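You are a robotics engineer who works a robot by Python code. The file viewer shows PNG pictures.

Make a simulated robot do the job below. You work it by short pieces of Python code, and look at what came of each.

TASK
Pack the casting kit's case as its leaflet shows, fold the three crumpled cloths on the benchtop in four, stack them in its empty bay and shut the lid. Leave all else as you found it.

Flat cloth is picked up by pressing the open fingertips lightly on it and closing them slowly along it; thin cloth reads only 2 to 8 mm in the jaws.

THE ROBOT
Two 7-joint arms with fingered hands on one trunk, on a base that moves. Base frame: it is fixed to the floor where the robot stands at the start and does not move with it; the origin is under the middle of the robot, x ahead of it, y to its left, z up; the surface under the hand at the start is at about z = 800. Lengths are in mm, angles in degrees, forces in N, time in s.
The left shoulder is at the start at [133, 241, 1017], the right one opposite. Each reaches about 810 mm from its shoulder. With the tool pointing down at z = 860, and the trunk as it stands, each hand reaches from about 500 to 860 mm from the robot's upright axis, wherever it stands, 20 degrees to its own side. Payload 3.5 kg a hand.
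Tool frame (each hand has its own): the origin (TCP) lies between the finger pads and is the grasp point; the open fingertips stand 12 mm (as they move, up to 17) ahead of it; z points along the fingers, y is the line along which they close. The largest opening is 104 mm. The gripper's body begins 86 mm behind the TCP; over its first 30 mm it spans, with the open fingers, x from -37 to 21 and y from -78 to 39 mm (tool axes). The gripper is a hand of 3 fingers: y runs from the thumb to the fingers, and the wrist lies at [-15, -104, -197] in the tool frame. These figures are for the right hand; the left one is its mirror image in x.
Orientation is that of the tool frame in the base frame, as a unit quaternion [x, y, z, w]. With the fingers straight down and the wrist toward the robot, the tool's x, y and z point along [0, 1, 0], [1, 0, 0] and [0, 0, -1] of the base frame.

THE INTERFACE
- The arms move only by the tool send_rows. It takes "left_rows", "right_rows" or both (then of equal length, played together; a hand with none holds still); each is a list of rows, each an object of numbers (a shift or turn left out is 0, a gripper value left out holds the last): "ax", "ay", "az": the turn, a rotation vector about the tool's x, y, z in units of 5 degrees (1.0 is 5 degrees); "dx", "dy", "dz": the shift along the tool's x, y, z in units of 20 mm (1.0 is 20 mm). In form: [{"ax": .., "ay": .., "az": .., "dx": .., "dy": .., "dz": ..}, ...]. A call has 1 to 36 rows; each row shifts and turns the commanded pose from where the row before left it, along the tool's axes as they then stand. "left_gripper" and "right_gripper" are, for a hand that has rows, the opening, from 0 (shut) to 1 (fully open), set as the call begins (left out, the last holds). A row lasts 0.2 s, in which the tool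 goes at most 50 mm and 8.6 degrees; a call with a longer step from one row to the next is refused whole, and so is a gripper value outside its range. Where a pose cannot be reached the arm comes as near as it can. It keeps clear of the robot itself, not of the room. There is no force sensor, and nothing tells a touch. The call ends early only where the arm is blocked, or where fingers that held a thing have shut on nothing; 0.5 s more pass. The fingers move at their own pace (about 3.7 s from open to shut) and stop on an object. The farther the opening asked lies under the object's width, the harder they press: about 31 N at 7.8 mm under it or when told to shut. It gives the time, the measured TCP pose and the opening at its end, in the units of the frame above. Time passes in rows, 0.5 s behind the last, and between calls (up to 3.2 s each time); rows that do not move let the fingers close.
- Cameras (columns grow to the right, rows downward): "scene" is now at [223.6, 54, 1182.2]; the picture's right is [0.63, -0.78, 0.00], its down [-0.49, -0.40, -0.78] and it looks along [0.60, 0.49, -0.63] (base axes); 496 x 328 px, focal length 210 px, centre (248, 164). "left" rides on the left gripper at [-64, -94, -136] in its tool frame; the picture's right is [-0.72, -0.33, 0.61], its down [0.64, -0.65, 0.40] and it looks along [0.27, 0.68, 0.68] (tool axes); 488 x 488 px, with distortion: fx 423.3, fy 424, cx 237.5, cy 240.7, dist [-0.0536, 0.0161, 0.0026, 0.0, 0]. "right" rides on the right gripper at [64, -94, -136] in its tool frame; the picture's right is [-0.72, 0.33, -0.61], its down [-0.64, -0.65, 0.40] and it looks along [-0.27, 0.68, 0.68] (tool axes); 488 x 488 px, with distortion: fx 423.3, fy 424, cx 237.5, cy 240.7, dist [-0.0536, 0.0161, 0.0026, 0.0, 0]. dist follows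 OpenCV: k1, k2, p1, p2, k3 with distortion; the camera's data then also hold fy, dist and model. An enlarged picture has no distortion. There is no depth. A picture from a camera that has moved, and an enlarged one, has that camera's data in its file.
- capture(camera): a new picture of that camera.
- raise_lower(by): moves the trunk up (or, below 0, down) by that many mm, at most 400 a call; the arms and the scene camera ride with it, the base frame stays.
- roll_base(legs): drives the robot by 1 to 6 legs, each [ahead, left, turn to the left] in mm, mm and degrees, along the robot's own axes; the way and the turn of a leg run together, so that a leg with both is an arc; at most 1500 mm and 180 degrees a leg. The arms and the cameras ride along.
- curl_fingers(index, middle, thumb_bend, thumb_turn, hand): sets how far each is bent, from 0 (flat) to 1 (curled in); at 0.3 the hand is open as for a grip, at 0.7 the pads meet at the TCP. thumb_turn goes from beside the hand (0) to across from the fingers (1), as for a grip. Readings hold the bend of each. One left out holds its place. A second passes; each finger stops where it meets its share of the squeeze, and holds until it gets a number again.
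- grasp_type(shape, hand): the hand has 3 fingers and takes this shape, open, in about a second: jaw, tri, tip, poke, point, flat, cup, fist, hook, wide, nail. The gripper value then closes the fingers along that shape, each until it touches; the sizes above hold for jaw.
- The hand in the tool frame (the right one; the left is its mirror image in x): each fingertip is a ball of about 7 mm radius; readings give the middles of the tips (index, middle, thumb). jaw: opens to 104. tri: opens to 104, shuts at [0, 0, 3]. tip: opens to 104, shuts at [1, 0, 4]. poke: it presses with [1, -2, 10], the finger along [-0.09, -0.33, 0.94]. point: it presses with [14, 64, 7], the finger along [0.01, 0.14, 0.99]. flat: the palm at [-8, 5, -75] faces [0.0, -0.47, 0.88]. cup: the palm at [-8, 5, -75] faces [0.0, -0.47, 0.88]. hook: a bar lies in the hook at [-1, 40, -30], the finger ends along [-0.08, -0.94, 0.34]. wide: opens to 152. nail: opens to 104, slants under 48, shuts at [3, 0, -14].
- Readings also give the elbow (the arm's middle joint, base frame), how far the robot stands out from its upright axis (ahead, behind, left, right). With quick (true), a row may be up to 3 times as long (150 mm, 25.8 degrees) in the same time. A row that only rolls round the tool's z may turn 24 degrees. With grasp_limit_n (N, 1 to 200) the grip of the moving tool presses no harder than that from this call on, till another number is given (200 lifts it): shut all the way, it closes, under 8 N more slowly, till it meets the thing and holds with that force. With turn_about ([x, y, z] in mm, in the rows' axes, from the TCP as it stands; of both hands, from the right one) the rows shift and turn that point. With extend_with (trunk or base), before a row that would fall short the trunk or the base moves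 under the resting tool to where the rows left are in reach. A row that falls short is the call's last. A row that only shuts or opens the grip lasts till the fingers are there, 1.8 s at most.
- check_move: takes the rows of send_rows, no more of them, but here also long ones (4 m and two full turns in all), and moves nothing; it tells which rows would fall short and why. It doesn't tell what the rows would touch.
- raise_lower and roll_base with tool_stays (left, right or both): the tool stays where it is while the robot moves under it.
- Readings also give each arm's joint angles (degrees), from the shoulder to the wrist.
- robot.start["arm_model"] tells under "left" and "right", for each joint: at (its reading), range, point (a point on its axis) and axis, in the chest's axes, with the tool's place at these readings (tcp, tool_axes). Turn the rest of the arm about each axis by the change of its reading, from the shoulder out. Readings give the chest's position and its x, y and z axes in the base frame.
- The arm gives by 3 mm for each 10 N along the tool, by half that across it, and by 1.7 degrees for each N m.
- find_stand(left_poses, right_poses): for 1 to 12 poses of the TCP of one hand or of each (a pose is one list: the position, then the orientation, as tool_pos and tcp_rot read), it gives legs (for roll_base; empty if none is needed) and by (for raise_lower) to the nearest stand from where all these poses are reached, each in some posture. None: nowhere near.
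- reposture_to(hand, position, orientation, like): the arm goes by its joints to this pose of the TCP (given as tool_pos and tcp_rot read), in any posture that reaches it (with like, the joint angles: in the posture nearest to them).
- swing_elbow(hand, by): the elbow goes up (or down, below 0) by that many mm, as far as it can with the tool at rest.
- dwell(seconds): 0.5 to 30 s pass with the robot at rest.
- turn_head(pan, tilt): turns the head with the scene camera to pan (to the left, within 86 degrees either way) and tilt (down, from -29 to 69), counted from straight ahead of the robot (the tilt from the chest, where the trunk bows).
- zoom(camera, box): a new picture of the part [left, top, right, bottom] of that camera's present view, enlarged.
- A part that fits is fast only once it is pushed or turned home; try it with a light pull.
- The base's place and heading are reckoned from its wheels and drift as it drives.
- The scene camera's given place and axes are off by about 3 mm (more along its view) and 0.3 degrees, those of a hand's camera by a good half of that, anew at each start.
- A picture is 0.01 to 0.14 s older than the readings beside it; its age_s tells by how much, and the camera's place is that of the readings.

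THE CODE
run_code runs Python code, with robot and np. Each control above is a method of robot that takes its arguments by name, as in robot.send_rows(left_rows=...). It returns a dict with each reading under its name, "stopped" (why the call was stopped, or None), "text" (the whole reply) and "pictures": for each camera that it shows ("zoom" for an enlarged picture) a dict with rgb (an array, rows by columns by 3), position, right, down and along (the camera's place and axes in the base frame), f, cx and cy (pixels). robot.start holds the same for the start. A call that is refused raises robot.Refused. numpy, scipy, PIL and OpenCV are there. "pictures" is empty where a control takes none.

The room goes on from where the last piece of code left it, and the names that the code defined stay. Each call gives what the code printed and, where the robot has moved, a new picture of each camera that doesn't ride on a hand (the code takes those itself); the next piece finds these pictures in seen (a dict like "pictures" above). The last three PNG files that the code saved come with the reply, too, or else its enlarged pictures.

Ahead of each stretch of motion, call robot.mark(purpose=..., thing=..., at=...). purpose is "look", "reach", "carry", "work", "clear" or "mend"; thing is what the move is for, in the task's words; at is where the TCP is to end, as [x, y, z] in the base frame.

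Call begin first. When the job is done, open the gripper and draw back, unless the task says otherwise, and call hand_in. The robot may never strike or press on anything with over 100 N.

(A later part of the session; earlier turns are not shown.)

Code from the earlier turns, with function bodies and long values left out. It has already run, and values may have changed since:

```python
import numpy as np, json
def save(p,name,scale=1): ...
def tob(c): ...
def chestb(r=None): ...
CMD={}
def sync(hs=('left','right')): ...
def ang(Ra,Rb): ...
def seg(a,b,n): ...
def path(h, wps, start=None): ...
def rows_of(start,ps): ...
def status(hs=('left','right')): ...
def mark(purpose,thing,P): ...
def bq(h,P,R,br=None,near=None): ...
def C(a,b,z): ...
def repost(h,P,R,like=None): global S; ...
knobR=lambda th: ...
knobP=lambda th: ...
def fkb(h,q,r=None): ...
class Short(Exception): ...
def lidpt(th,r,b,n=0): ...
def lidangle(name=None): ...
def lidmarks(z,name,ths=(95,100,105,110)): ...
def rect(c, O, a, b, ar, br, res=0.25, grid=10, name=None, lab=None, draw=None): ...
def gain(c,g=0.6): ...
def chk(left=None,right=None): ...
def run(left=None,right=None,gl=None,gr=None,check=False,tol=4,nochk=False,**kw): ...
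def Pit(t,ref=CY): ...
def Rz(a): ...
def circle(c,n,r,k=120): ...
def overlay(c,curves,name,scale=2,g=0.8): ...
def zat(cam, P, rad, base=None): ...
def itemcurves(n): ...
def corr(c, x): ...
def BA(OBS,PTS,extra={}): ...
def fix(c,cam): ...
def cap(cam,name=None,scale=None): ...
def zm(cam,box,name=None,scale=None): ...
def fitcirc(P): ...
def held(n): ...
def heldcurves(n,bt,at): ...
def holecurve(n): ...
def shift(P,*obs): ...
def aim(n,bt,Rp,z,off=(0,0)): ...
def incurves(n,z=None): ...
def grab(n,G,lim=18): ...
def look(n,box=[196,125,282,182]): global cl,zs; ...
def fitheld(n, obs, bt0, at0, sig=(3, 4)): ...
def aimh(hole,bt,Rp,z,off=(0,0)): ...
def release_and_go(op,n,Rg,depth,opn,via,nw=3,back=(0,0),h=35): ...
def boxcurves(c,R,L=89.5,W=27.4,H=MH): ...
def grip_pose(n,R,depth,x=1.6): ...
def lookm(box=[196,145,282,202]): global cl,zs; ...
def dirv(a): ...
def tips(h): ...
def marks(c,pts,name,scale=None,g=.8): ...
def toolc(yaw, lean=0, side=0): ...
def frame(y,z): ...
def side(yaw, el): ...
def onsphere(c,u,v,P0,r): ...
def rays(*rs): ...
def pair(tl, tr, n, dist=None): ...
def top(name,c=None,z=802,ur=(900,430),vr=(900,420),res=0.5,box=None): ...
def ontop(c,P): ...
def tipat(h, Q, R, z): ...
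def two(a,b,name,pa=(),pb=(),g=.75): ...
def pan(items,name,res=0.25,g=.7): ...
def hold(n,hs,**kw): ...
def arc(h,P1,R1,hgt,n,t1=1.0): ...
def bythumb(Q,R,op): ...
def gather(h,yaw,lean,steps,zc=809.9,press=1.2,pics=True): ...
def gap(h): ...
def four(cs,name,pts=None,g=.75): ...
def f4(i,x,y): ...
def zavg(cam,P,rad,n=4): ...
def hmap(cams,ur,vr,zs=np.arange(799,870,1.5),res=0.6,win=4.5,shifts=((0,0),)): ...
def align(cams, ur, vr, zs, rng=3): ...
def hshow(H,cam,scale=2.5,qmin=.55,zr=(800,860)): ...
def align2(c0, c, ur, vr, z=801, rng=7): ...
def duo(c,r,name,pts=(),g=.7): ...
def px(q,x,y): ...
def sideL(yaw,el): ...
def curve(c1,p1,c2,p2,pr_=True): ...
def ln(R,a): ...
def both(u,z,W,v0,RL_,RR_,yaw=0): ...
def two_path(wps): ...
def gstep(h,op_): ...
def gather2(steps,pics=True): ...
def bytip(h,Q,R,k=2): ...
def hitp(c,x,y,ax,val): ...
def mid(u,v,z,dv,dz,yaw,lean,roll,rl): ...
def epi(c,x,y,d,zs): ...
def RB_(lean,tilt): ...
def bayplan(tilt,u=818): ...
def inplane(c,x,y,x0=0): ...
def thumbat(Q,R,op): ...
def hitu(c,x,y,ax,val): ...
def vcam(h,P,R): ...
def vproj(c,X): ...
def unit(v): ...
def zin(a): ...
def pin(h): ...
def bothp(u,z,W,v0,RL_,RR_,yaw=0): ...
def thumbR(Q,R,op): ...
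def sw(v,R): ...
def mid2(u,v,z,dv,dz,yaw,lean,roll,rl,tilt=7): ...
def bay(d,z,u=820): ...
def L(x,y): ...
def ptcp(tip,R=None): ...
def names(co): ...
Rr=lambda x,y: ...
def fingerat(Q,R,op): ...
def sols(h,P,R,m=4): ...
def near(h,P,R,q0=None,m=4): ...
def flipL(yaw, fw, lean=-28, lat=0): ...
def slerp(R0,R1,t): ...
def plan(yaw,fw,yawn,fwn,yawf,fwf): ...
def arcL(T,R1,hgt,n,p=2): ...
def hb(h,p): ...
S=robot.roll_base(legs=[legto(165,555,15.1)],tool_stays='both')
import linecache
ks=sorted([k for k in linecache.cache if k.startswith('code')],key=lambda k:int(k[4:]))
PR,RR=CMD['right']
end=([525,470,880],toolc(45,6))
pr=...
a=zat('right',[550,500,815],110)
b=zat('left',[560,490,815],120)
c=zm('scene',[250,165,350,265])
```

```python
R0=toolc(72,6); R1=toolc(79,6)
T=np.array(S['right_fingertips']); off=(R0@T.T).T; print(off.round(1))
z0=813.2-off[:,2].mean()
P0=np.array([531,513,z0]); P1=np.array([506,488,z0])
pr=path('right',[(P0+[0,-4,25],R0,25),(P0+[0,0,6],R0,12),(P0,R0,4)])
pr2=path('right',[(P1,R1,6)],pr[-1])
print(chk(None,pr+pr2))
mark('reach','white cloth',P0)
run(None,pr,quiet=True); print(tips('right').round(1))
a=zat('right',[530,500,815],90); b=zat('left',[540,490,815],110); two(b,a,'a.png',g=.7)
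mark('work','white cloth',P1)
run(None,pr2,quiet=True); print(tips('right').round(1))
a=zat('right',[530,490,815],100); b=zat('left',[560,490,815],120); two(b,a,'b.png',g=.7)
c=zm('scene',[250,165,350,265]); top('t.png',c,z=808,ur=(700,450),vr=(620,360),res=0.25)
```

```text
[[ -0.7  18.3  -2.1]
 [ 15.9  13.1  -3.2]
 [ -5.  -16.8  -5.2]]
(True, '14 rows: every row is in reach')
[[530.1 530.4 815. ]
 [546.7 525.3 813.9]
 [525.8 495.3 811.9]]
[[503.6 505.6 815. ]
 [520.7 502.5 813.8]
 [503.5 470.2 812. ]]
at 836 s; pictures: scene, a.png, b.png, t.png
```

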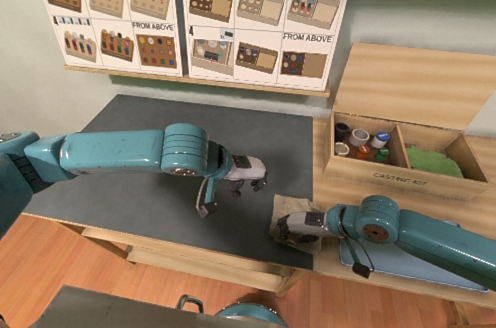

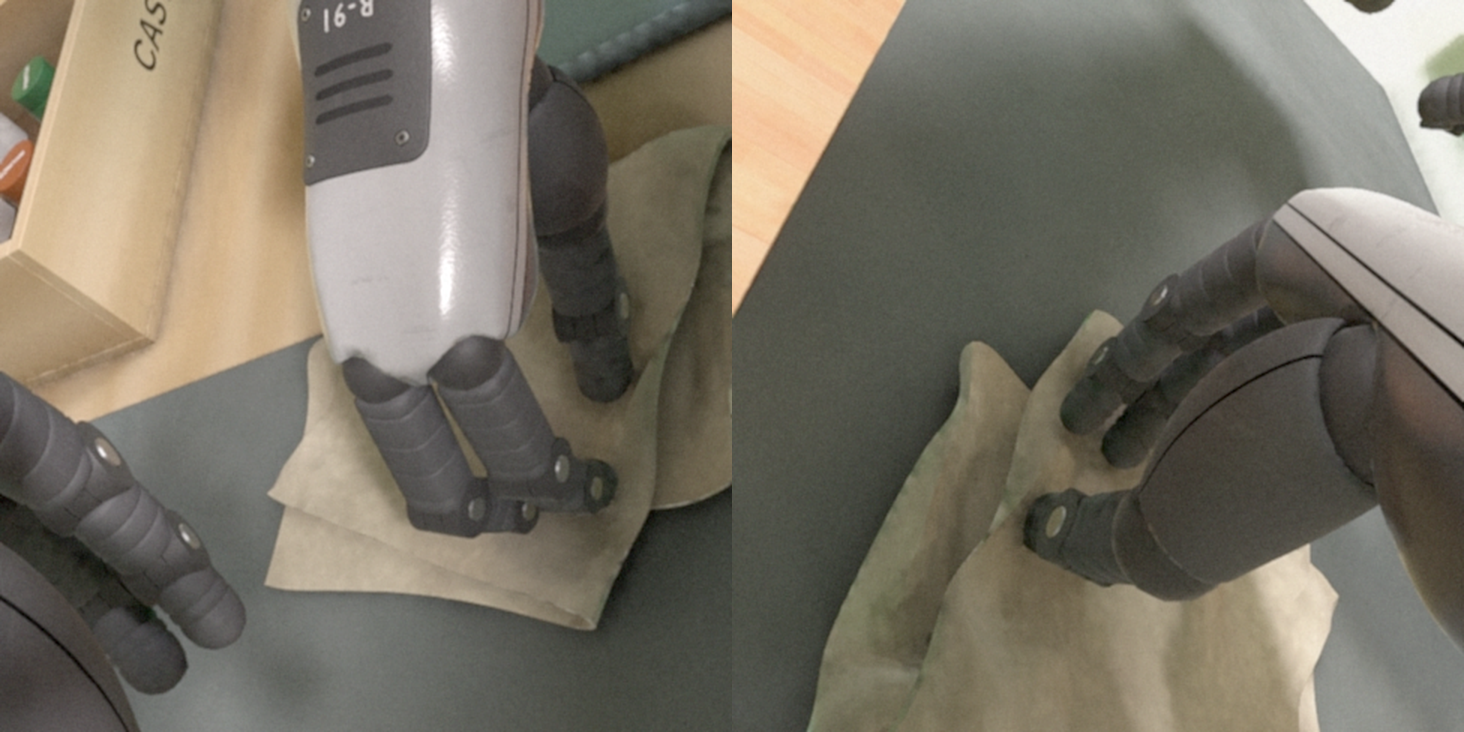

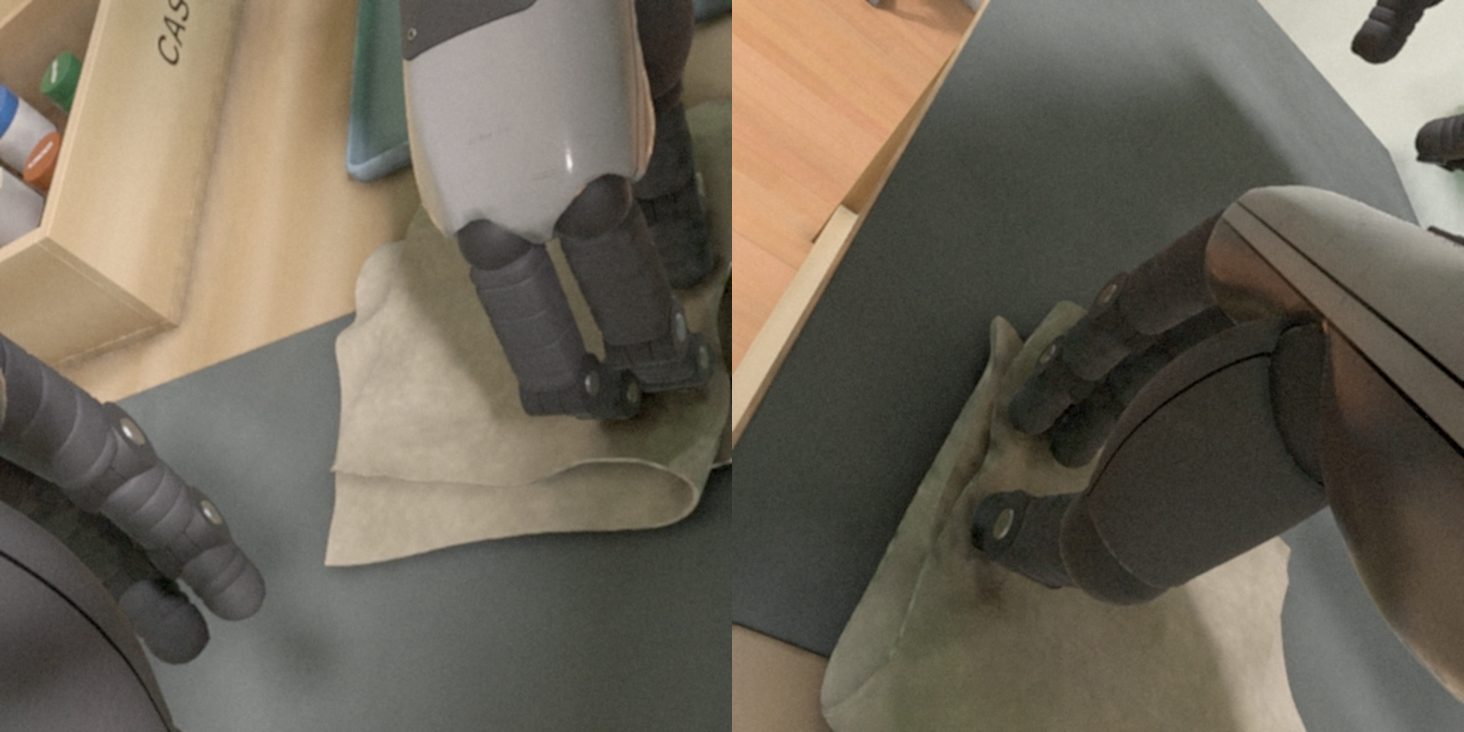

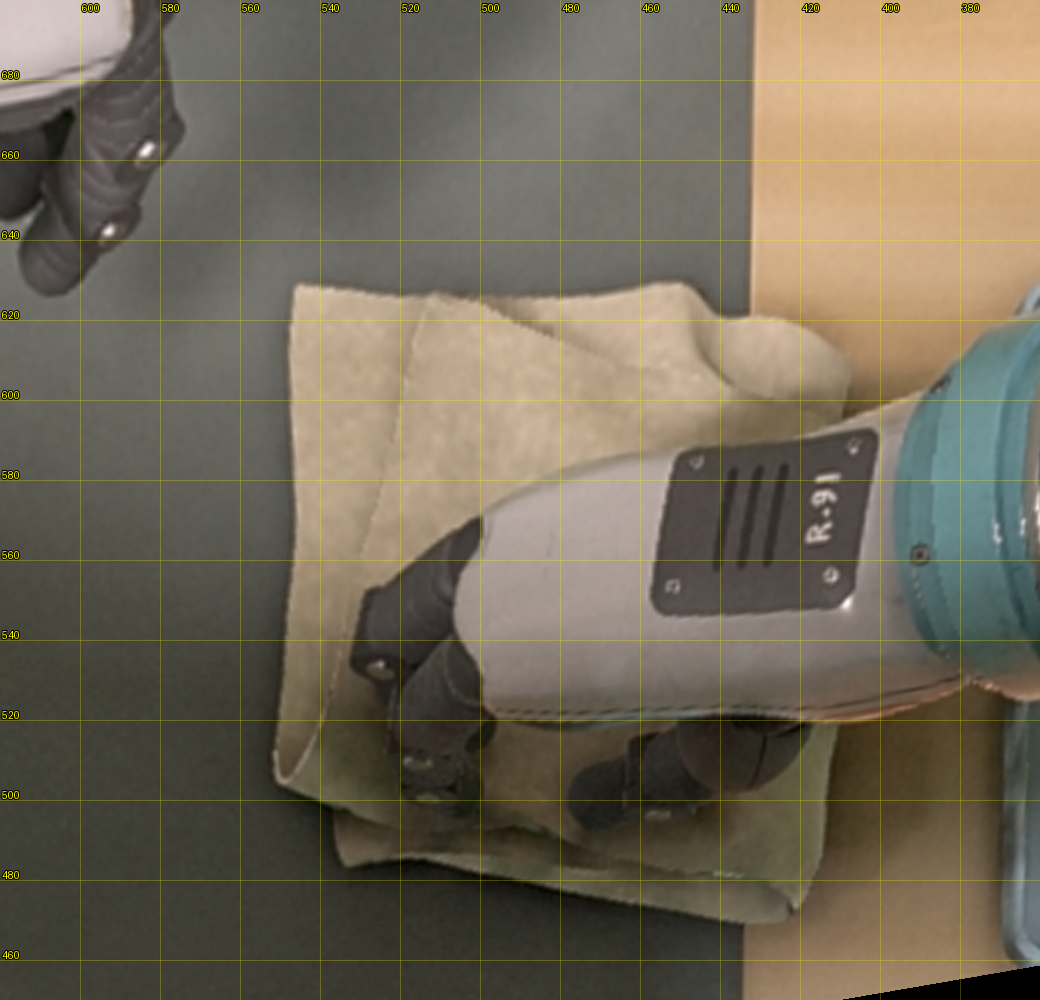

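```python
P2=P1+[-9,-8,0]
mark('work','white cloth',P2)
pr=path('right',[(P2,toolc(81,6),6)])
run(None,pr,quiet=True); print(tips('right').round(1))
a=zat('right',[530,490,815],100); b=zat('left',[560,490,815],120); two(b,a,'b.png',g=.7)
c=zm('scene',[250,165,350,265]); top('t.png',c,z=808,ur=(700,450),vr=(620,360),res=0.25)
ks=sorted([k for k in linecache.cache if k.startswith('code')],key=lambda k:int(k[4:]))
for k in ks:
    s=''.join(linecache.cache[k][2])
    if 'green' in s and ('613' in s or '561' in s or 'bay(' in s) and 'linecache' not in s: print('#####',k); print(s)
```

```text
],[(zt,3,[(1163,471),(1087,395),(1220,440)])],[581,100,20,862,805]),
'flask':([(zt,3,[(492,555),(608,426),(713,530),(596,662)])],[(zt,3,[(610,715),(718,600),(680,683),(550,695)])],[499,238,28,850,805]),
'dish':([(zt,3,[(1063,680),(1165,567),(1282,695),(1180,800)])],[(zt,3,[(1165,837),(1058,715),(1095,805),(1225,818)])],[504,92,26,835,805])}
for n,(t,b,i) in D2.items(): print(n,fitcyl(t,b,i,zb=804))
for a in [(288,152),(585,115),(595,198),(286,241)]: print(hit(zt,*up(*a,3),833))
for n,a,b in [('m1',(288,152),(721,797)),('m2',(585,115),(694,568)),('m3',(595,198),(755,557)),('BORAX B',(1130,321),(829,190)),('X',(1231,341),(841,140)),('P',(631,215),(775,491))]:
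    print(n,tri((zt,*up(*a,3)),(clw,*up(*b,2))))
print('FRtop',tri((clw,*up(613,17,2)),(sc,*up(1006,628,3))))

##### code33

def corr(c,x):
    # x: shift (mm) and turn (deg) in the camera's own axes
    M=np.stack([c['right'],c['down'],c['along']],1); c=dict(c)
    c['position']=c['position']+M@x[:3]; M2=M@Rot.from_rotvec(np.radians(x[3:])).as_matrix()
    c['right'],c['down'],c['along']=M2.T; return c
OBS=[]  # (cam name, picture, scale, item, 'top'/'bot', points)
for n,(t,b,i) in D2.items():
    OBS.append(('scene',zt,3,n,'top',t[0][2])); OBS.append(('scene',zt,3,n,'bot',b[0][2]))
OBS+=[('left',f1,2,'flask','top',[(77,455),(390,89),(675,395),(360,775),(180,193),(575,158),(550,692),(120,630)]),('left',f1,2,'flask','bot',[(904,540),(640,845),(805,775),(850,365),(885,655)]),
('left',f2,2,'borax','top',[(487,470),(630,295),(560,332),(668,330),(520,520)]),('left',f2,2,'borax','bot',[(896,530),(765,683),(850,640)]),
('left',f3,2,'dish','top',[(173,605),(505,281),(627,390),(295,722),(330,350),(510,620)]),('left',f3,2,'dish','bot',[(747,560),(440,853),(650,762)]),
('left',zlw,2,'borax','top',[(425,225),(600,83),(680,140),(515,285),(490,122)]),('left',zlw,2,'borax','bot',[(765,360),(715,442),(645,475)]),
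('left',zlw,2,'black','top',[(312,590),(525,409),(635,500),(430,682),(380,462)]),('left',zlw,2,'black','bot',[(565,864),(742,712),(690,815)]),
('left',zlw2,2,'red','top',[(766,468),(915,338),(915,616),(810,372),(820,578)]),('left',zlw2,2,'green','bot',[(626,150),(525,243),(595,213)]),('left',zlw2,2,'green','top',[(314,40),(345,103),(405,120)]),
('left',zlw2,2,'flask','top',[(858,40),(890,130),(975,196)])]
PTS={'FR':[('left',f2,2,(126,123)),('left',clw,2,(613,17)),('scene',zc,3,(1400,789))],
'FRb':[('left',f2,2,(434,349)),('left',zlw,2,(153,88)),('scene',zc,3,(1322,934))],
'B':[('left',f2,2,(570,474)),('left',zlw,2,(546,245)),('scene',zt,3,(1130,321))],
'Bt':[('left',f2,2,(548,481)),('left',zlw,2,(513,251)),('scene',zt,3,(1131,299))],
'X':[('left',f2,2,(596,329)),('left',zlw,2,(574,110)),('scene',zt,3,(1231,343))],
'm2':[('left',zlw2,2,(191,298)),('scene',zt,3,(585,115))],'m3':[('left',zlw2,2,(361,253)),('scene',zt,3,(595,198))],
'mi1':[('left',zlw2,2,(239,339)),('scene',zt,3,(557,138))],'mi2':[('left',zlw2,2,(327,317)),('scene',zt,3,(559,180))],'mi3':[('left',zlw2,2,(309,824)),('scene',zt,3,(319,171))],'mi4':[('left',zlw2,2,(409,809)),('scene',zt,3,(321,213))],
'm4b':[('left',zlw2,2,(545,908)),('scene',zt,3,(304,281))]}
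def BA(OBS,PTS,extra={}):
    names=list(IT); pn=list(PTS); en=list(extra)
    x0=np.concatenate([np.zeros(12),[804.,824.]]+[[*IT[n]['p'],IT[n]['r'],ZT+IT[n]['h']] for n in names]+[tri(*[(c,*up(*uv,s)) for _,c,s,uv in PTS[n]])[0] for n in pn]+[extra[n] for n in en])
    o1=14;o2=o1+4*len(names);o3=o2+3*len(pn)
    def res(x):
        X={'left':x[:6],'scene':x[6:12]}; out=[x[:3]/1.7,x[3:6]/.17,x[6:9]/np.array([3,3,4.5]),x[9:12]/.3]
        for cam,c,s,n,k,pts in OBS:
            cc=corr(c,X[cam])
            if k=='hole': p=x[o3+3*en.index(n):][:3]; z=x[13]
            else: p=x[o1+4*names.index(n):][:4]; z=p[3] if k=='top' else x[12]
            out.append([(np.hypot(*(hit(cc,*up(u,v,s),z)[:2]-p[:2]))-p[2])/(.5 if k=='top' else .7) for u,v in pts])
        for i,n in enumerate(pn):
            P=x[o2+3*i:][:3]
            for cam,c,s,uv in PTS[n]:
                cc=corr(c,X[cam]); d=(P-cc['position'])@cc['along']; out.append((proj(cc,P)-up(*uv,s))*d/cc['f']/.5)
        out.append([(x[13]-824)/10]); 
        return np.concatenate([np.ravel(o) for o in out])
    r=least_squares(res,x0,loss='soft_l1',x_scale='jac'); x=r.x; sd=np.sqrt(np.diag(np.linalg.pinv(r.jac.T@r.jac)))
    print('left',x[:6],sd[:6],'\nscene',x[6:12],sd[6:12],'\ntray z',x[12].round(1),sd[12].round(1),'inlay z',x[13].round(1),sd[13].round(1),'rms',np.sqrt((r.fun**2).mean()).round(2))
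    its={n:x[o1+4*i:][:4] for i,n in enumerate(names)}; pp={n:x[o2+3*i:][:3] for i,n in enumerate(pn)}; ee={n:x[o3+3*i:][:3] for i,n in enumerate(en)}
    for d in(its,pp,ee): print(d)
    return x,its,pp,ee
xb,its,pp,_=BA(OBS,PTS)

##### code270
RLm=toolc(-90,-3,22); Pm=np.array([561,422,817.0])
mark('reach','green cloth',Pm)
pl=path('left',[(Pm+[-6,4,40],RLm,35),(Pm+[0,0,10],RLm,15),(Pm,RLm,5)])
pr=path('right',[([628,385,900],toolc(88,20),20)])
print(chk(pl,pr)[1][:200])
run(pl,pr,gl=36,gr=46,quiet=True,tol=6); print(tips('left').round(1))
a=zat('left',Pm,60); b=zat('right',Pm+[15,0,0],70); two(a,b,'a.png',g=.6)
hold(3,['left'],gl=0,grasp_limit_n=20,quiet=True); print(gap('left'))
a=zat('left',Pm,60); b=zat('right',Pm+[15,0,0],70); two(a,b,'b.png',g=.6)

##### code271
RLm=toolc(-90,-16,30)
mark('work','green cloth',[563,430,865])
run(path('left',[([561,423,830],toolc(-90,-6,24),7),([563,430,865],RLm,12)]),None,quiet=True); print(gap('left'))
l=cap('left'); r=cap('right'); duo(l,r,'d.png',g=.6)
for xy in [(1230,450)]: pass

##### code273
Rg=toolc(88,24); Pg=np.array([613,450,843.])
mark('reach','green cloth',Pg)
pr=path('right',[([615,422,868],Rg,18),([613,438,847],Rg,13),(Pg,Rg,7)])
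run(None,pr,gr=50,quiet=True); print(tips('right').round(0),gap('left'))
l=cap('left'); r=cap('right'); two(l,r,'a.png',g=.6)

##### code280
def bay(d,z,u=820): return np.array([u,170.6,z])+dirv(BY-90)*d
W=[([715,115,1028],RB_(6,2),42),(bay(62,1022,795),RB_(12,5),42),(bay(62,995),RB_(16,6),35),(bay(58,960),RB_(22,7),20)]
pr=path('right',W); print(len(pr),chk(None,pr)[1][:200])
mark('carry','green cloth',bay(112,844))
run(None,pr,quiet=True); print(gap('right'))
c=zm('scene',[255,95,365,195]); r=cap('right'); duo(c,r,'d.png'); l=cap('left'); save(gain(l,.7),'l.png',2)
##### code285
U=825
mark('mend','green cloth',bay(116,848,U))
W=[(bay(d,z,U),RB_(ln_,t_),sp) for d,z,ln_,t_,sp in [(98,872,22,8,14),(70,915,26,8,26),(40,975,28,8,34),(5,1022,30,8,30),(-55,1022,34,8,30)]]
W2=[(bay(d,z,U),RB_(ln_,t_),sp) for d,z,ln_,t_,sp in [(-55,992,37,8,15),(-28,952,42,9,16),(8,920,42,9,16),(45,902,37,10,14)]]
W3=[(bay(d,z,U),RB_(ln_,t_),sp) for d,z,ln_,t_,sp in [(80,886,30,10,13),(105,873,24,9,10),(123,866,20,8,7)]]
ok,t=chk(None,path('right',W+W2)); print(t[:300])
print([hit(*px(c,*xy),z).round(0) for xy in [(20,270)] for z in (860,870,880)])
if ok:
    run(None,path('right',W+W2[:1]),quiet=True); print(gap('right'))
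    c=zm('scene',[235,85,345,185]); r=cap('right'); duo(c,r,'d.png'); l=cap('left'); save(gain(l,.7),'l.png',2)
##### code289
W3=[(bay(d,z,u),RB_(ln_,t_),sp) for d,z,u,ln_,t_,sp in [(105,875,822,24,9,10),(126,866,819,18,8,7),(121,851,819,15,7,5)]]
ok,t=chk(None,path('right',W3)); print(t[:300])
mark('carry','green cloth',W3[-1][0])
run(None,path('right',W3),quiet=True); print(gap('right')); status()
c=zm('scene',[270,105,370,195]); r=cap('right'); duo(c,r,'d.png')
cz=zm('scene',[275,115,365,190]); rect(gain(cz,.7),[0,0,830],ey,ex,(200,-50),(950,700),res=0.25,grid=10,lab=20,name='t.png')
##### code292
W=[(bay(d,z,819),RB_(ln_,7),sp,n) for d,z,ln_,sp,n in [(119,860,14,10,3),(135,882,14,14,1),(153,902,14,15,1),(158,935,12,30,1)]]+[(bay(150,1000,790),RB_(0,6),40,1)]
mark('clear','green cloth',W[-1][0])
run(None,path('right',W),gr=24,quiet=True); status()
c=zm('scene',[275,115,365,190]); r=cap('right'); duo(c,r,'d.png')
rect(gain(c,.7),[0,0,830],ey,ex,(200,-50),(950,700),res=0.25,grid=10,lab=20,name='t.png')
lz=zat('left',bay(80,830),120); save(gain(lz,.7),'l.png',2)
at 837 s; pictures: scene, b.png, t.png
```

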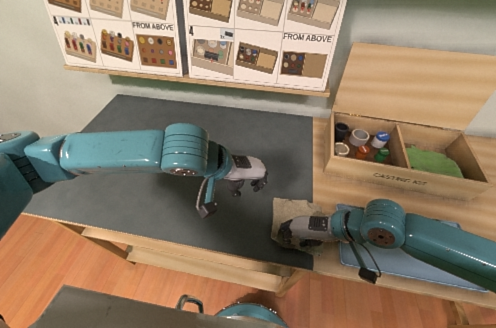

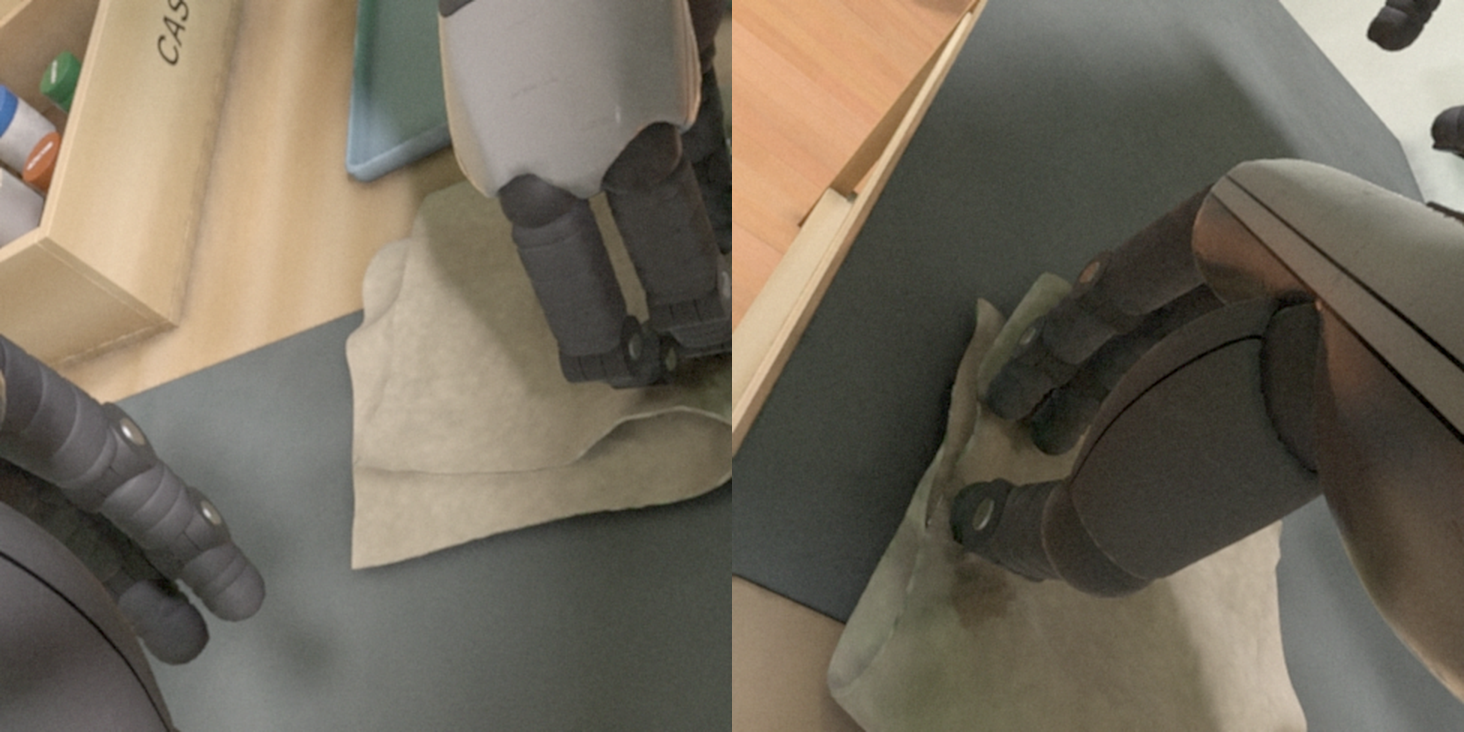

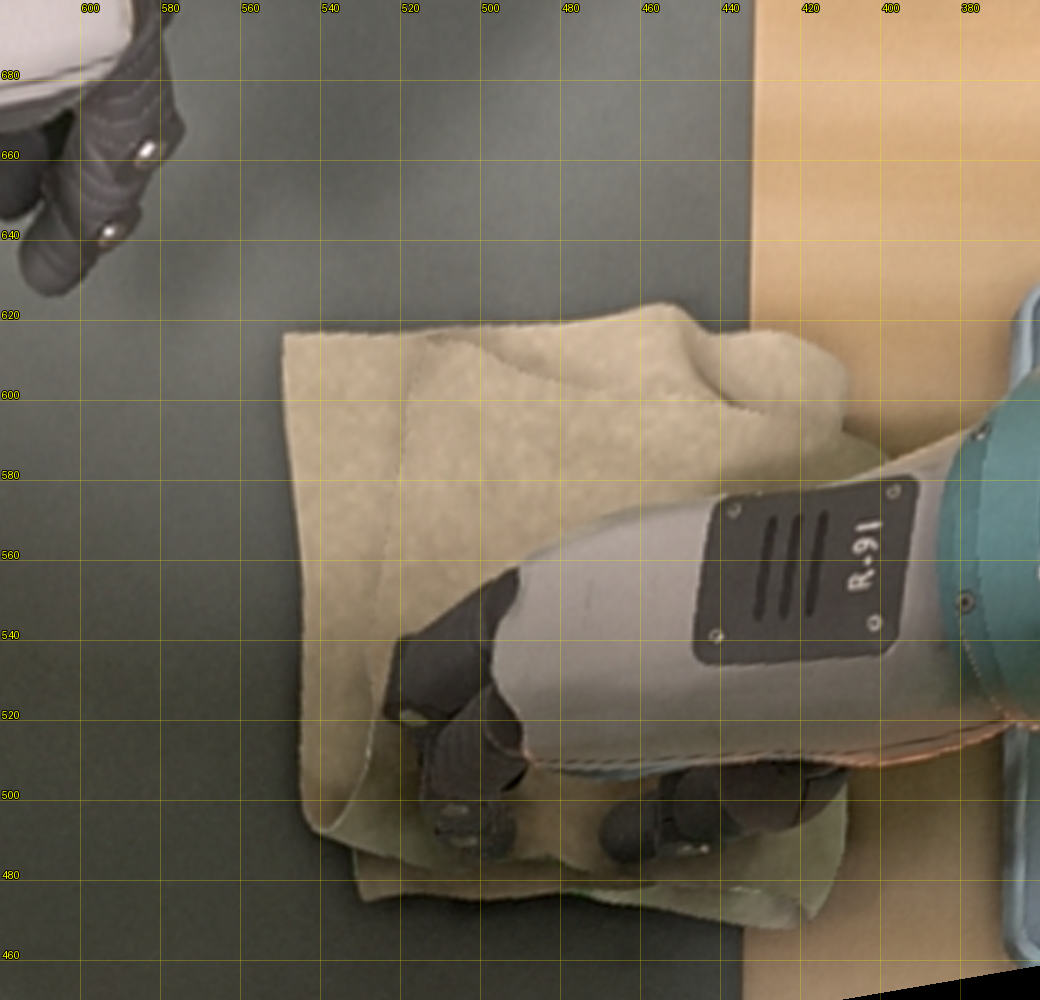

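```python
PR,RR=CMD['right']
end=([558,372,900],toolc(86,20))
pr=path('right',[(PR+[0,0,8],None,8),(PR+[2,-3,35],toolc(82,8),27),([535,420,885],toolc(85,16),35),(end[0],end[1],30)])
print(chk(None,pr))
mark('clear','white cloth',end[0])
run(None,pr,gr=46,quiet=True); status()
a=zat('right',[540,460,815],120); b=zat('left',[540,470,815],120); two(b,a,'b.png',g=.7)
c=zm('scene',[250,165,350,265]); top('t.png',c,z=808,ur=(680,440),vr=(600,360),res=0.25)
```

```text
(True, '8 rows: every row is in reach')
left at [560.3 619.5 930.4] err [ 0.3 -0.5  0.4] 0.4 open 30.2 q [67, 41, -78, 128, 44, -67, 30]
right at [557.3 371.5 899.8] err [-0.7 -0.5 -0.2] 0.3 open 43.2 q [47, 64, -62, 106, 122, -48, -75]
at 839 s; pictures: scene, b.png, t.png
```

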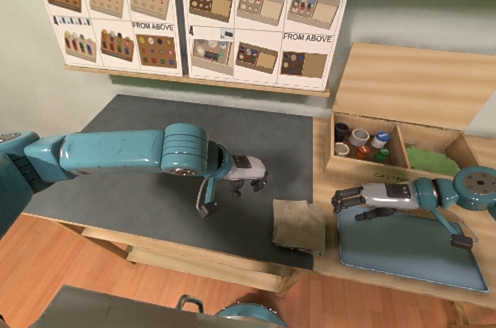

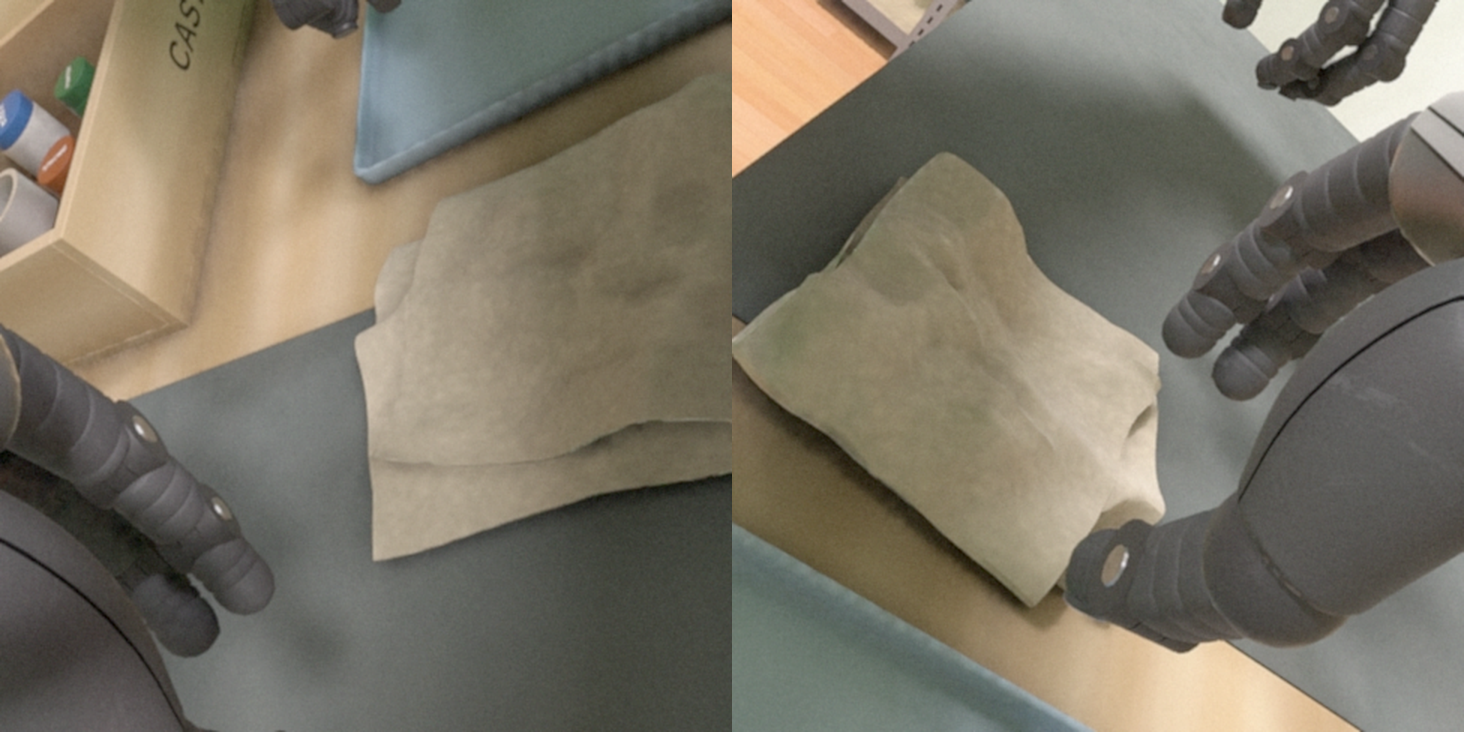

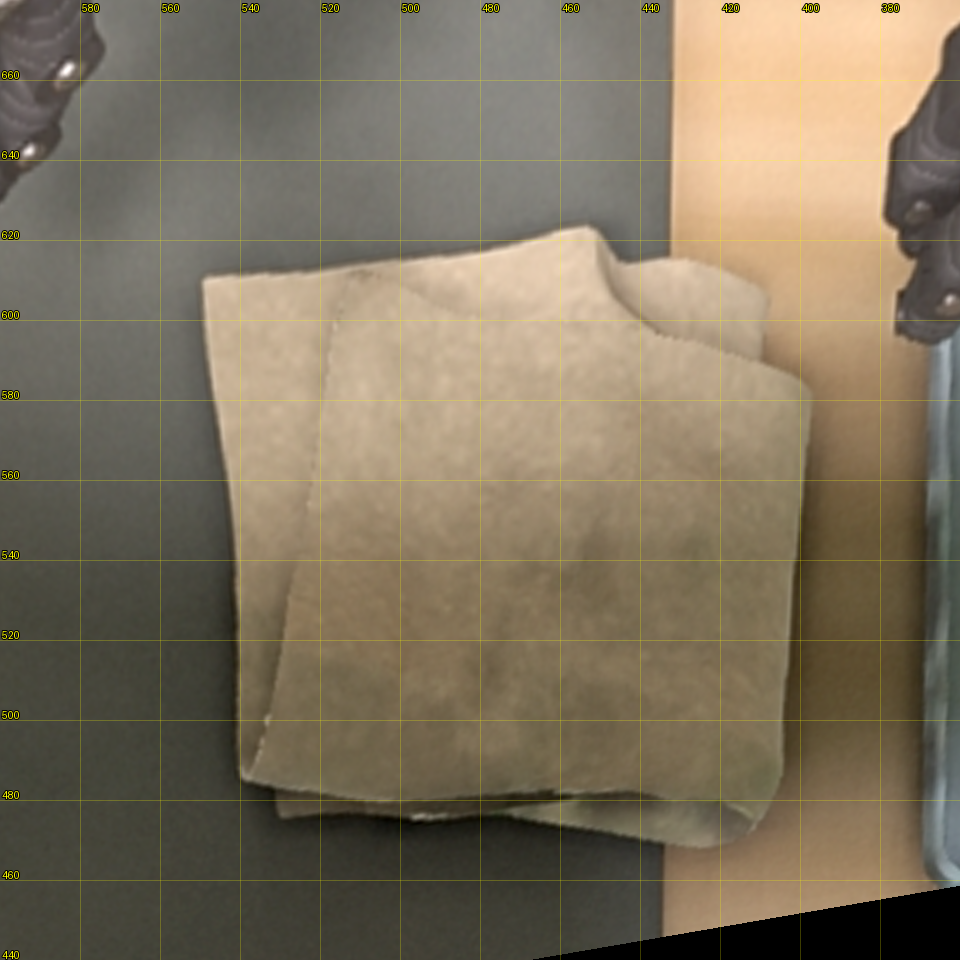

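```python
RLm=toolc(-93,-3,22); Pm=np.array([496,419.5,817.0])
pl=path('left',[(Pm+[4,40,62],toolc(-85,-2,17),40),(Pm+[-3,4,28],RLm,30),(Pm+[0,0,8],RLm,12),(Pm,RLm,5)])
pl2=path('left',[(Pm+[0,1,13],toolc(-93,-6,24),7),(Pm+[2,8,48],toolc(-93,-16,30),12)],pl[-1])
print(chk(pl+pl2,None))
print(RLm.round(2))
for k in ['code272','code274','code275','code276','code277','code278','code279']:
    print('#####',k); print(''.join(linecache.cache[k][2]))
```

```text
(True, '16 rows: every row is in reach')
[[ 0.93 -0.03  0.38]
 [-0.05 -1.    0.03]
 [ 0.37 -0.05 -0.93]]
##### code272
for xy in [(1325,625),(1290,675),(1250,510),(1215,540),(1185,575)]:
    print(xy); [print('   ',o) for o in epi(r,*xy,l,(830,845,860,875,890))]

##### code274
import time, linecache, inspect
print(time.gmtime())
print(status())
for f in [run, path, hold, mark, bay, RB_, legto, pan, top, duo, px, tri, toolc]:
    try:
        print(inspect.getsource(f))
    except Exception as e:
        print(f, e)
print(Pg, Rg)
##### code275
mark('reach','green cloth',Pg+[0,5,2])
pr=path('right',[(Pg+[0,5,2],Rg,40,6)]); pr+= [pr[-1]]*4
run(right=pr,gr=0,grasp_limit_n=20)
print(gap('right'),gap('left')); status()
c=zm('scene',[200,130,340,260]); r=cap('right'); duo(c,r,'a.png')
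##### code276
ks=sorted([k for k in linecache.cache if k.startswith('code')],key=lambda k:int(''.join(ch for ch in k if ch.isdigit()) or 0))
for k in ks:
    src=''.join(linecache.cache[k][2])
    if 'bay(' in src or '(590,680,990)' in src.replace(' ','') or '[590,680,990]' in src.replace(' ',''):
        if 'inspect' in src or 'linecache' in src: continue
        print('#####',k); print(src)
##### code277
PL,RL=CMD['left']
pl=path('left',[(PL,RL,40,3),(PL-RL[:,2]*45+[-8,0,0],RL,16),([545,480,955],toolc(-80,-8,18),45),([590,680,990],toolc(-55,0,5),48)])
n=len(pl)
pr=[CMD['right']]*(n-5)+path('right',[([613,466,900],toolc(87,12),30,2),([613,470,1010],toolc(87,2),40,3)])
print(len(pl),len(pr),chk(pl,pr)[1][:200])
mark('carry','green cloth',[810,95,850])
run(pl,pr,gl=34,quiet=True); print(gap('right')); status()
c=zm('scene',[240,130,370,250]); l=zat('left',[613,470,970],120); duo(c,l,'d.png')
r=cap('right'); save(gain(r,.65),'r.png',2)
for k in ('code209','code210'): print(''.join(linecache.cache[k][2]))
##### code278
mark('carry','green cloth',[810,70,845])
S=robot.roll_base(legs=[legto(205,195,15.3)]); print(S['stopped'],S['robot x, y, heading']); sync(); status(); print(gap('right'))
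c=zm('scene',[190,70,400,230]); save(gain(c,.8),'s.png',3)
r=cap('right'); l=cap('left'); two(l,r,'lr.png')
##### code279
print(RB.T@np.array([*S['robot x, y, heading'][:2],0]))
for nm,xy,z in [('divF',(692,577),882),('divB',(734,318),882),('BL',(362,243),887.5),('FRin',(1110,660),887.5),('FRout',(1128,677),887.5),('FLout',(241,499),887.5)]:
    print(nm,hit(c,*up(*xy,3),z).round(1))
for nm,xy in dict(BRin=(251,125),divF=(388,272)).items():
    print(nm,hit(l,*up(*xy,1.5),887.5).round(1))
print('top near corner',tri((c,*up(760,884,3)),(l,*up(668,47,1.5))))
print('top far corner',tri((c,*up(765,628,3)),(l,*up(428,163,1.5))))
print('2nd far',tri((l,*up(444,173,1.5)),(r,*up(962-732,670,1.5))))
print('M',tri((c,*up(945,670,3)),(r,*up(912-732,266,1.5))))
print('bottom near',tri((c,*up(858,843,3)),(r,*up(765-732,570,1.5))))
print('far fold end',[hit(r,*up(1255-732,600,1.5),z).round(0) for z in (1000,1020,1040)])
at 839 s; pictures: scene
```

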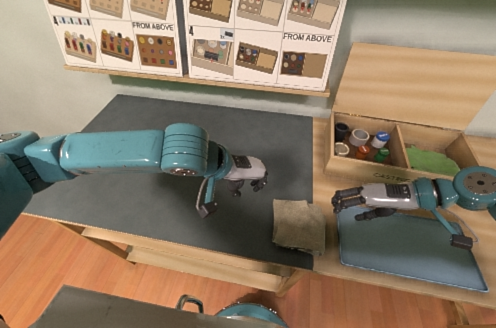

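```python
mark('reach','white cloth',Pm)
run(pl,None,gl=36,quiet=True,tol=6); print(tips('left').round(1))
a=zat('left',Pm,60); b=zat('right',Pm+[15,0,0],70); two(a,b,'a.png',g=.6)
```

```text
[[491.1 395.8 809.8]
 [506.7 393.8 815.9]
 [498.7 446.4 815.6]]
at 843 s; pictures: scene, a.png
```

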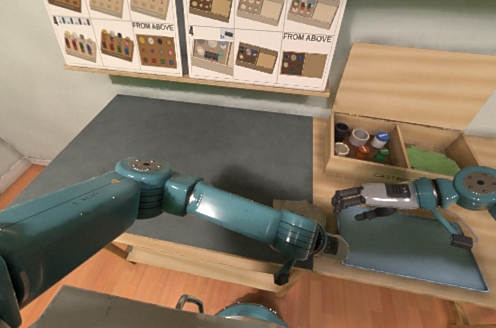

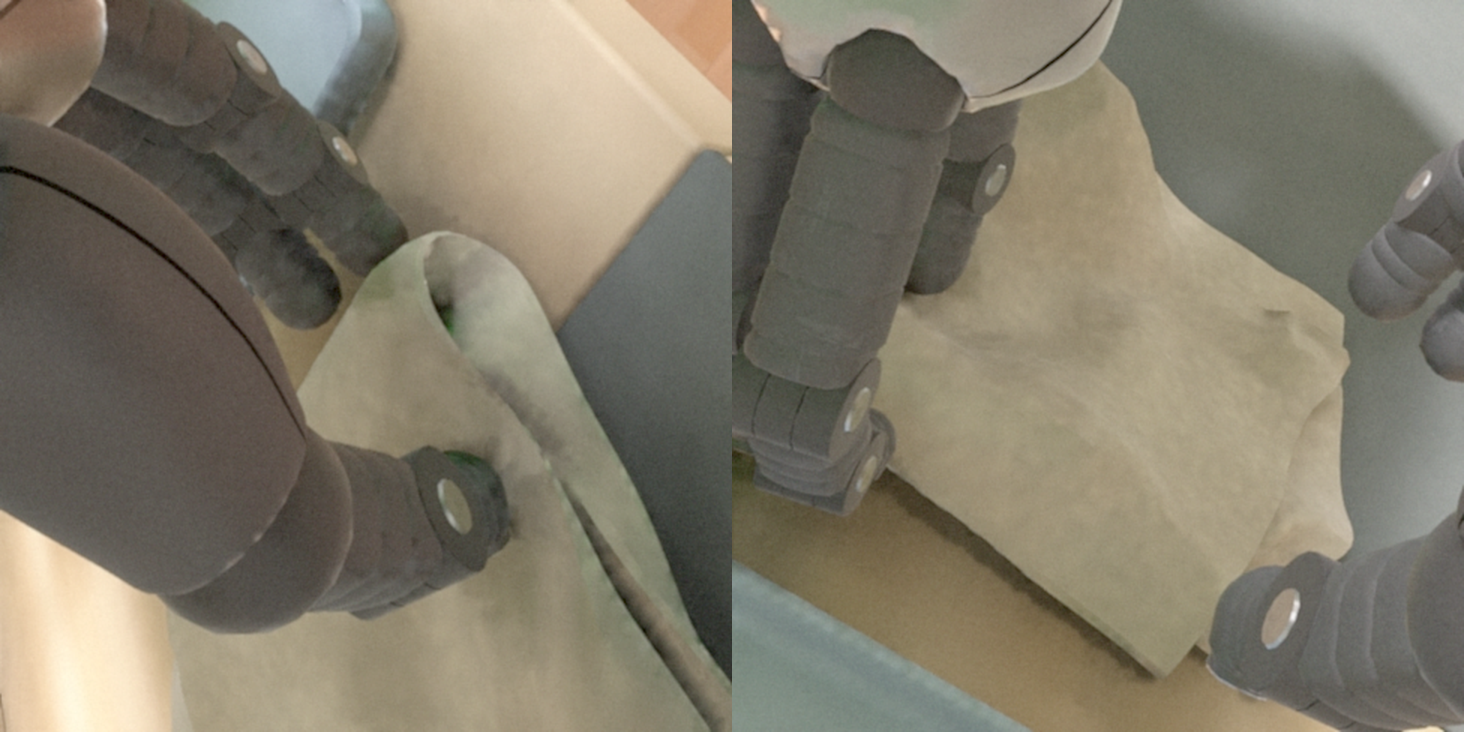

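```python
hold(3,['left'],gl=0,grasp_limit_n=20,quiet=True); print(gap('left'))
a=zat('left',Pm,60); b=zat('right',Pm+[15,0,0],70); two(a,b,'a.png',g=.6)
g=gap('left')
if g.min()>13.5:
    mark('work','white cloth',pl2[-1][0])
    run(pl2,None,quiet=True); print(gap('left'))
    l=cap('left'); r=cap('right'); duo(l,r,'d.png',g=.6)
```

```text
left 0.0 [[-7.4, 1.9, 3.7], [10.9, 2.0, 3.9], [1.0, -13.8, 2.8]] [812.2 818.8 817. ]
[17.8 18.7]
[16.4 18.1]
at 847 s; pictures: scene, a.png, d.png
```

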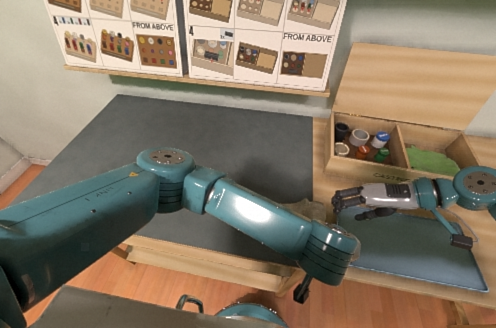

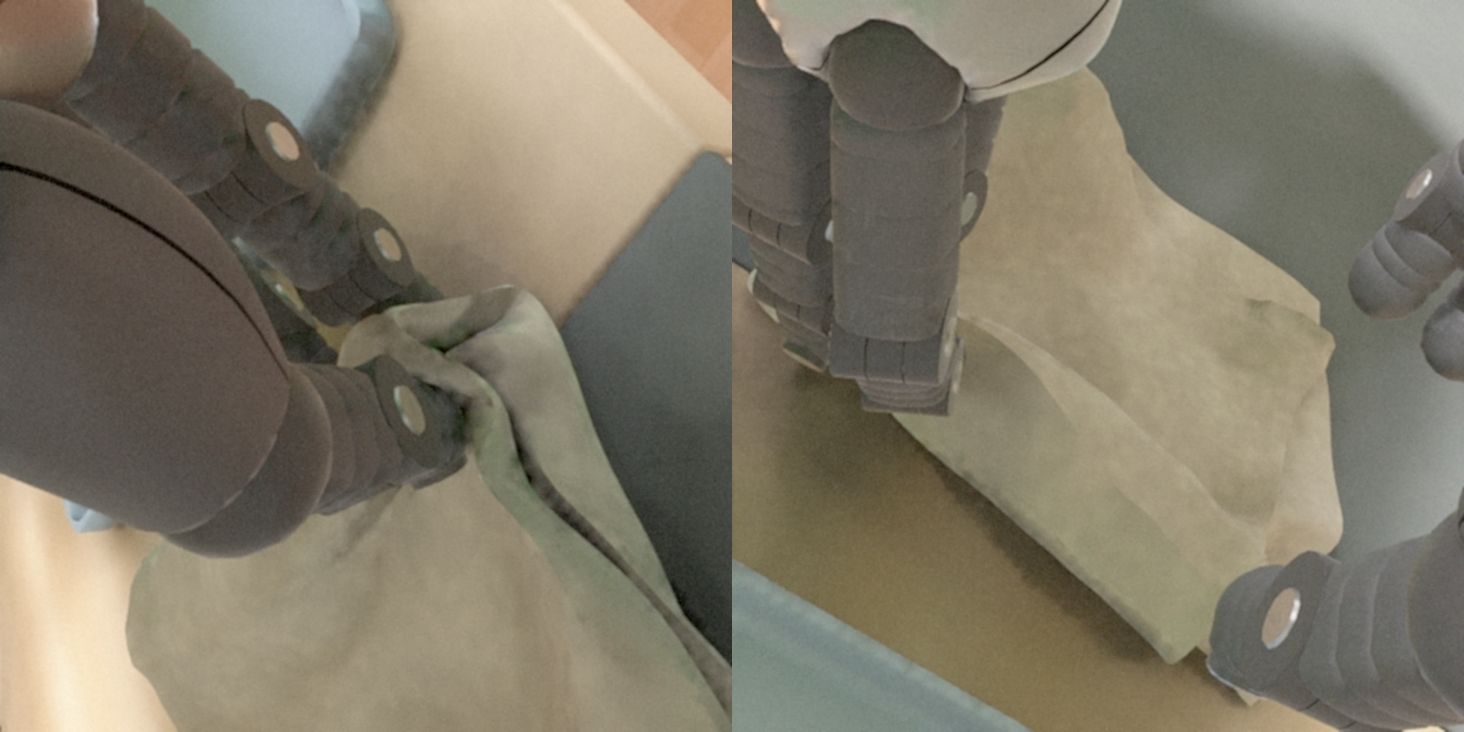

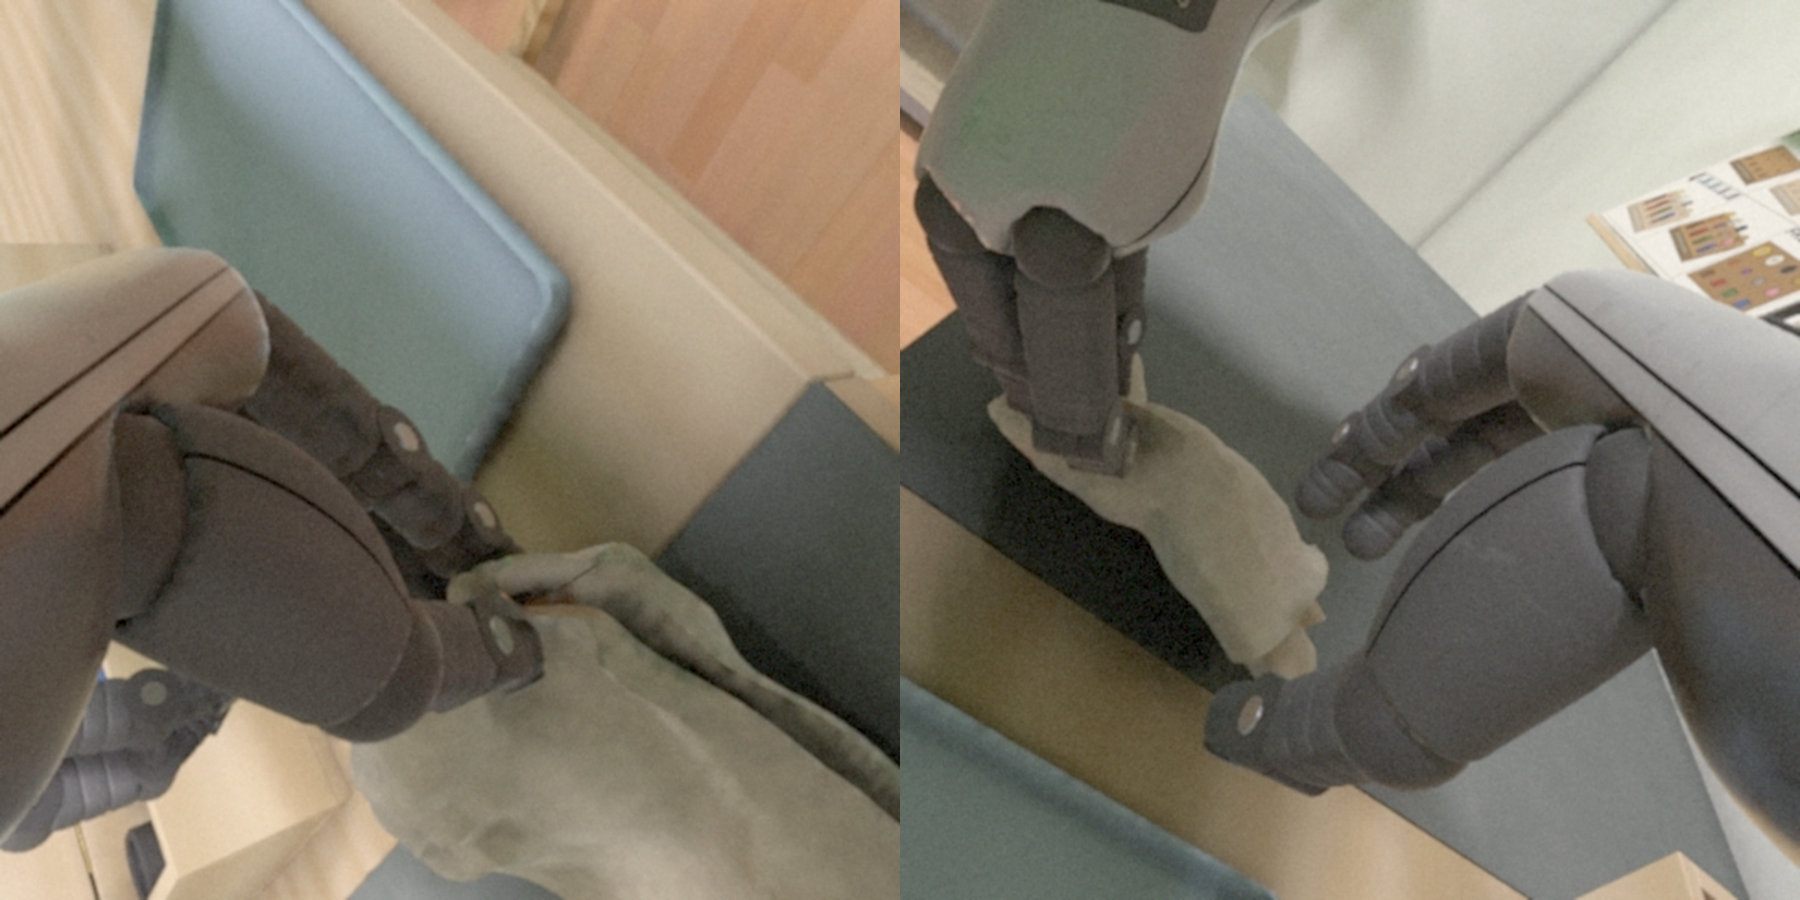

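```python
status()
lz=zat('left',[545,450,850],75); rz=zat('right',[545,440,850],75); duo(lz,rz,'d.png',g=.6)
c=zm('scene',[280,180,350,250]); save(gain(c,.7),'s.png',2)
```

```text
left at [498.2 427.9 865. ] err [0.2 0.4 0. ] 0.1 open 0.0 q [66, -4, -99, 105, 25, -80, 14]
right at [557.8 371.6 900.3] err [-0.2 -0.4  0.3] 0.3 open 43.2 q [47, 64, -62, 106, 122, -48, -74]
at 847 s; pictures: d.png, s.png
```

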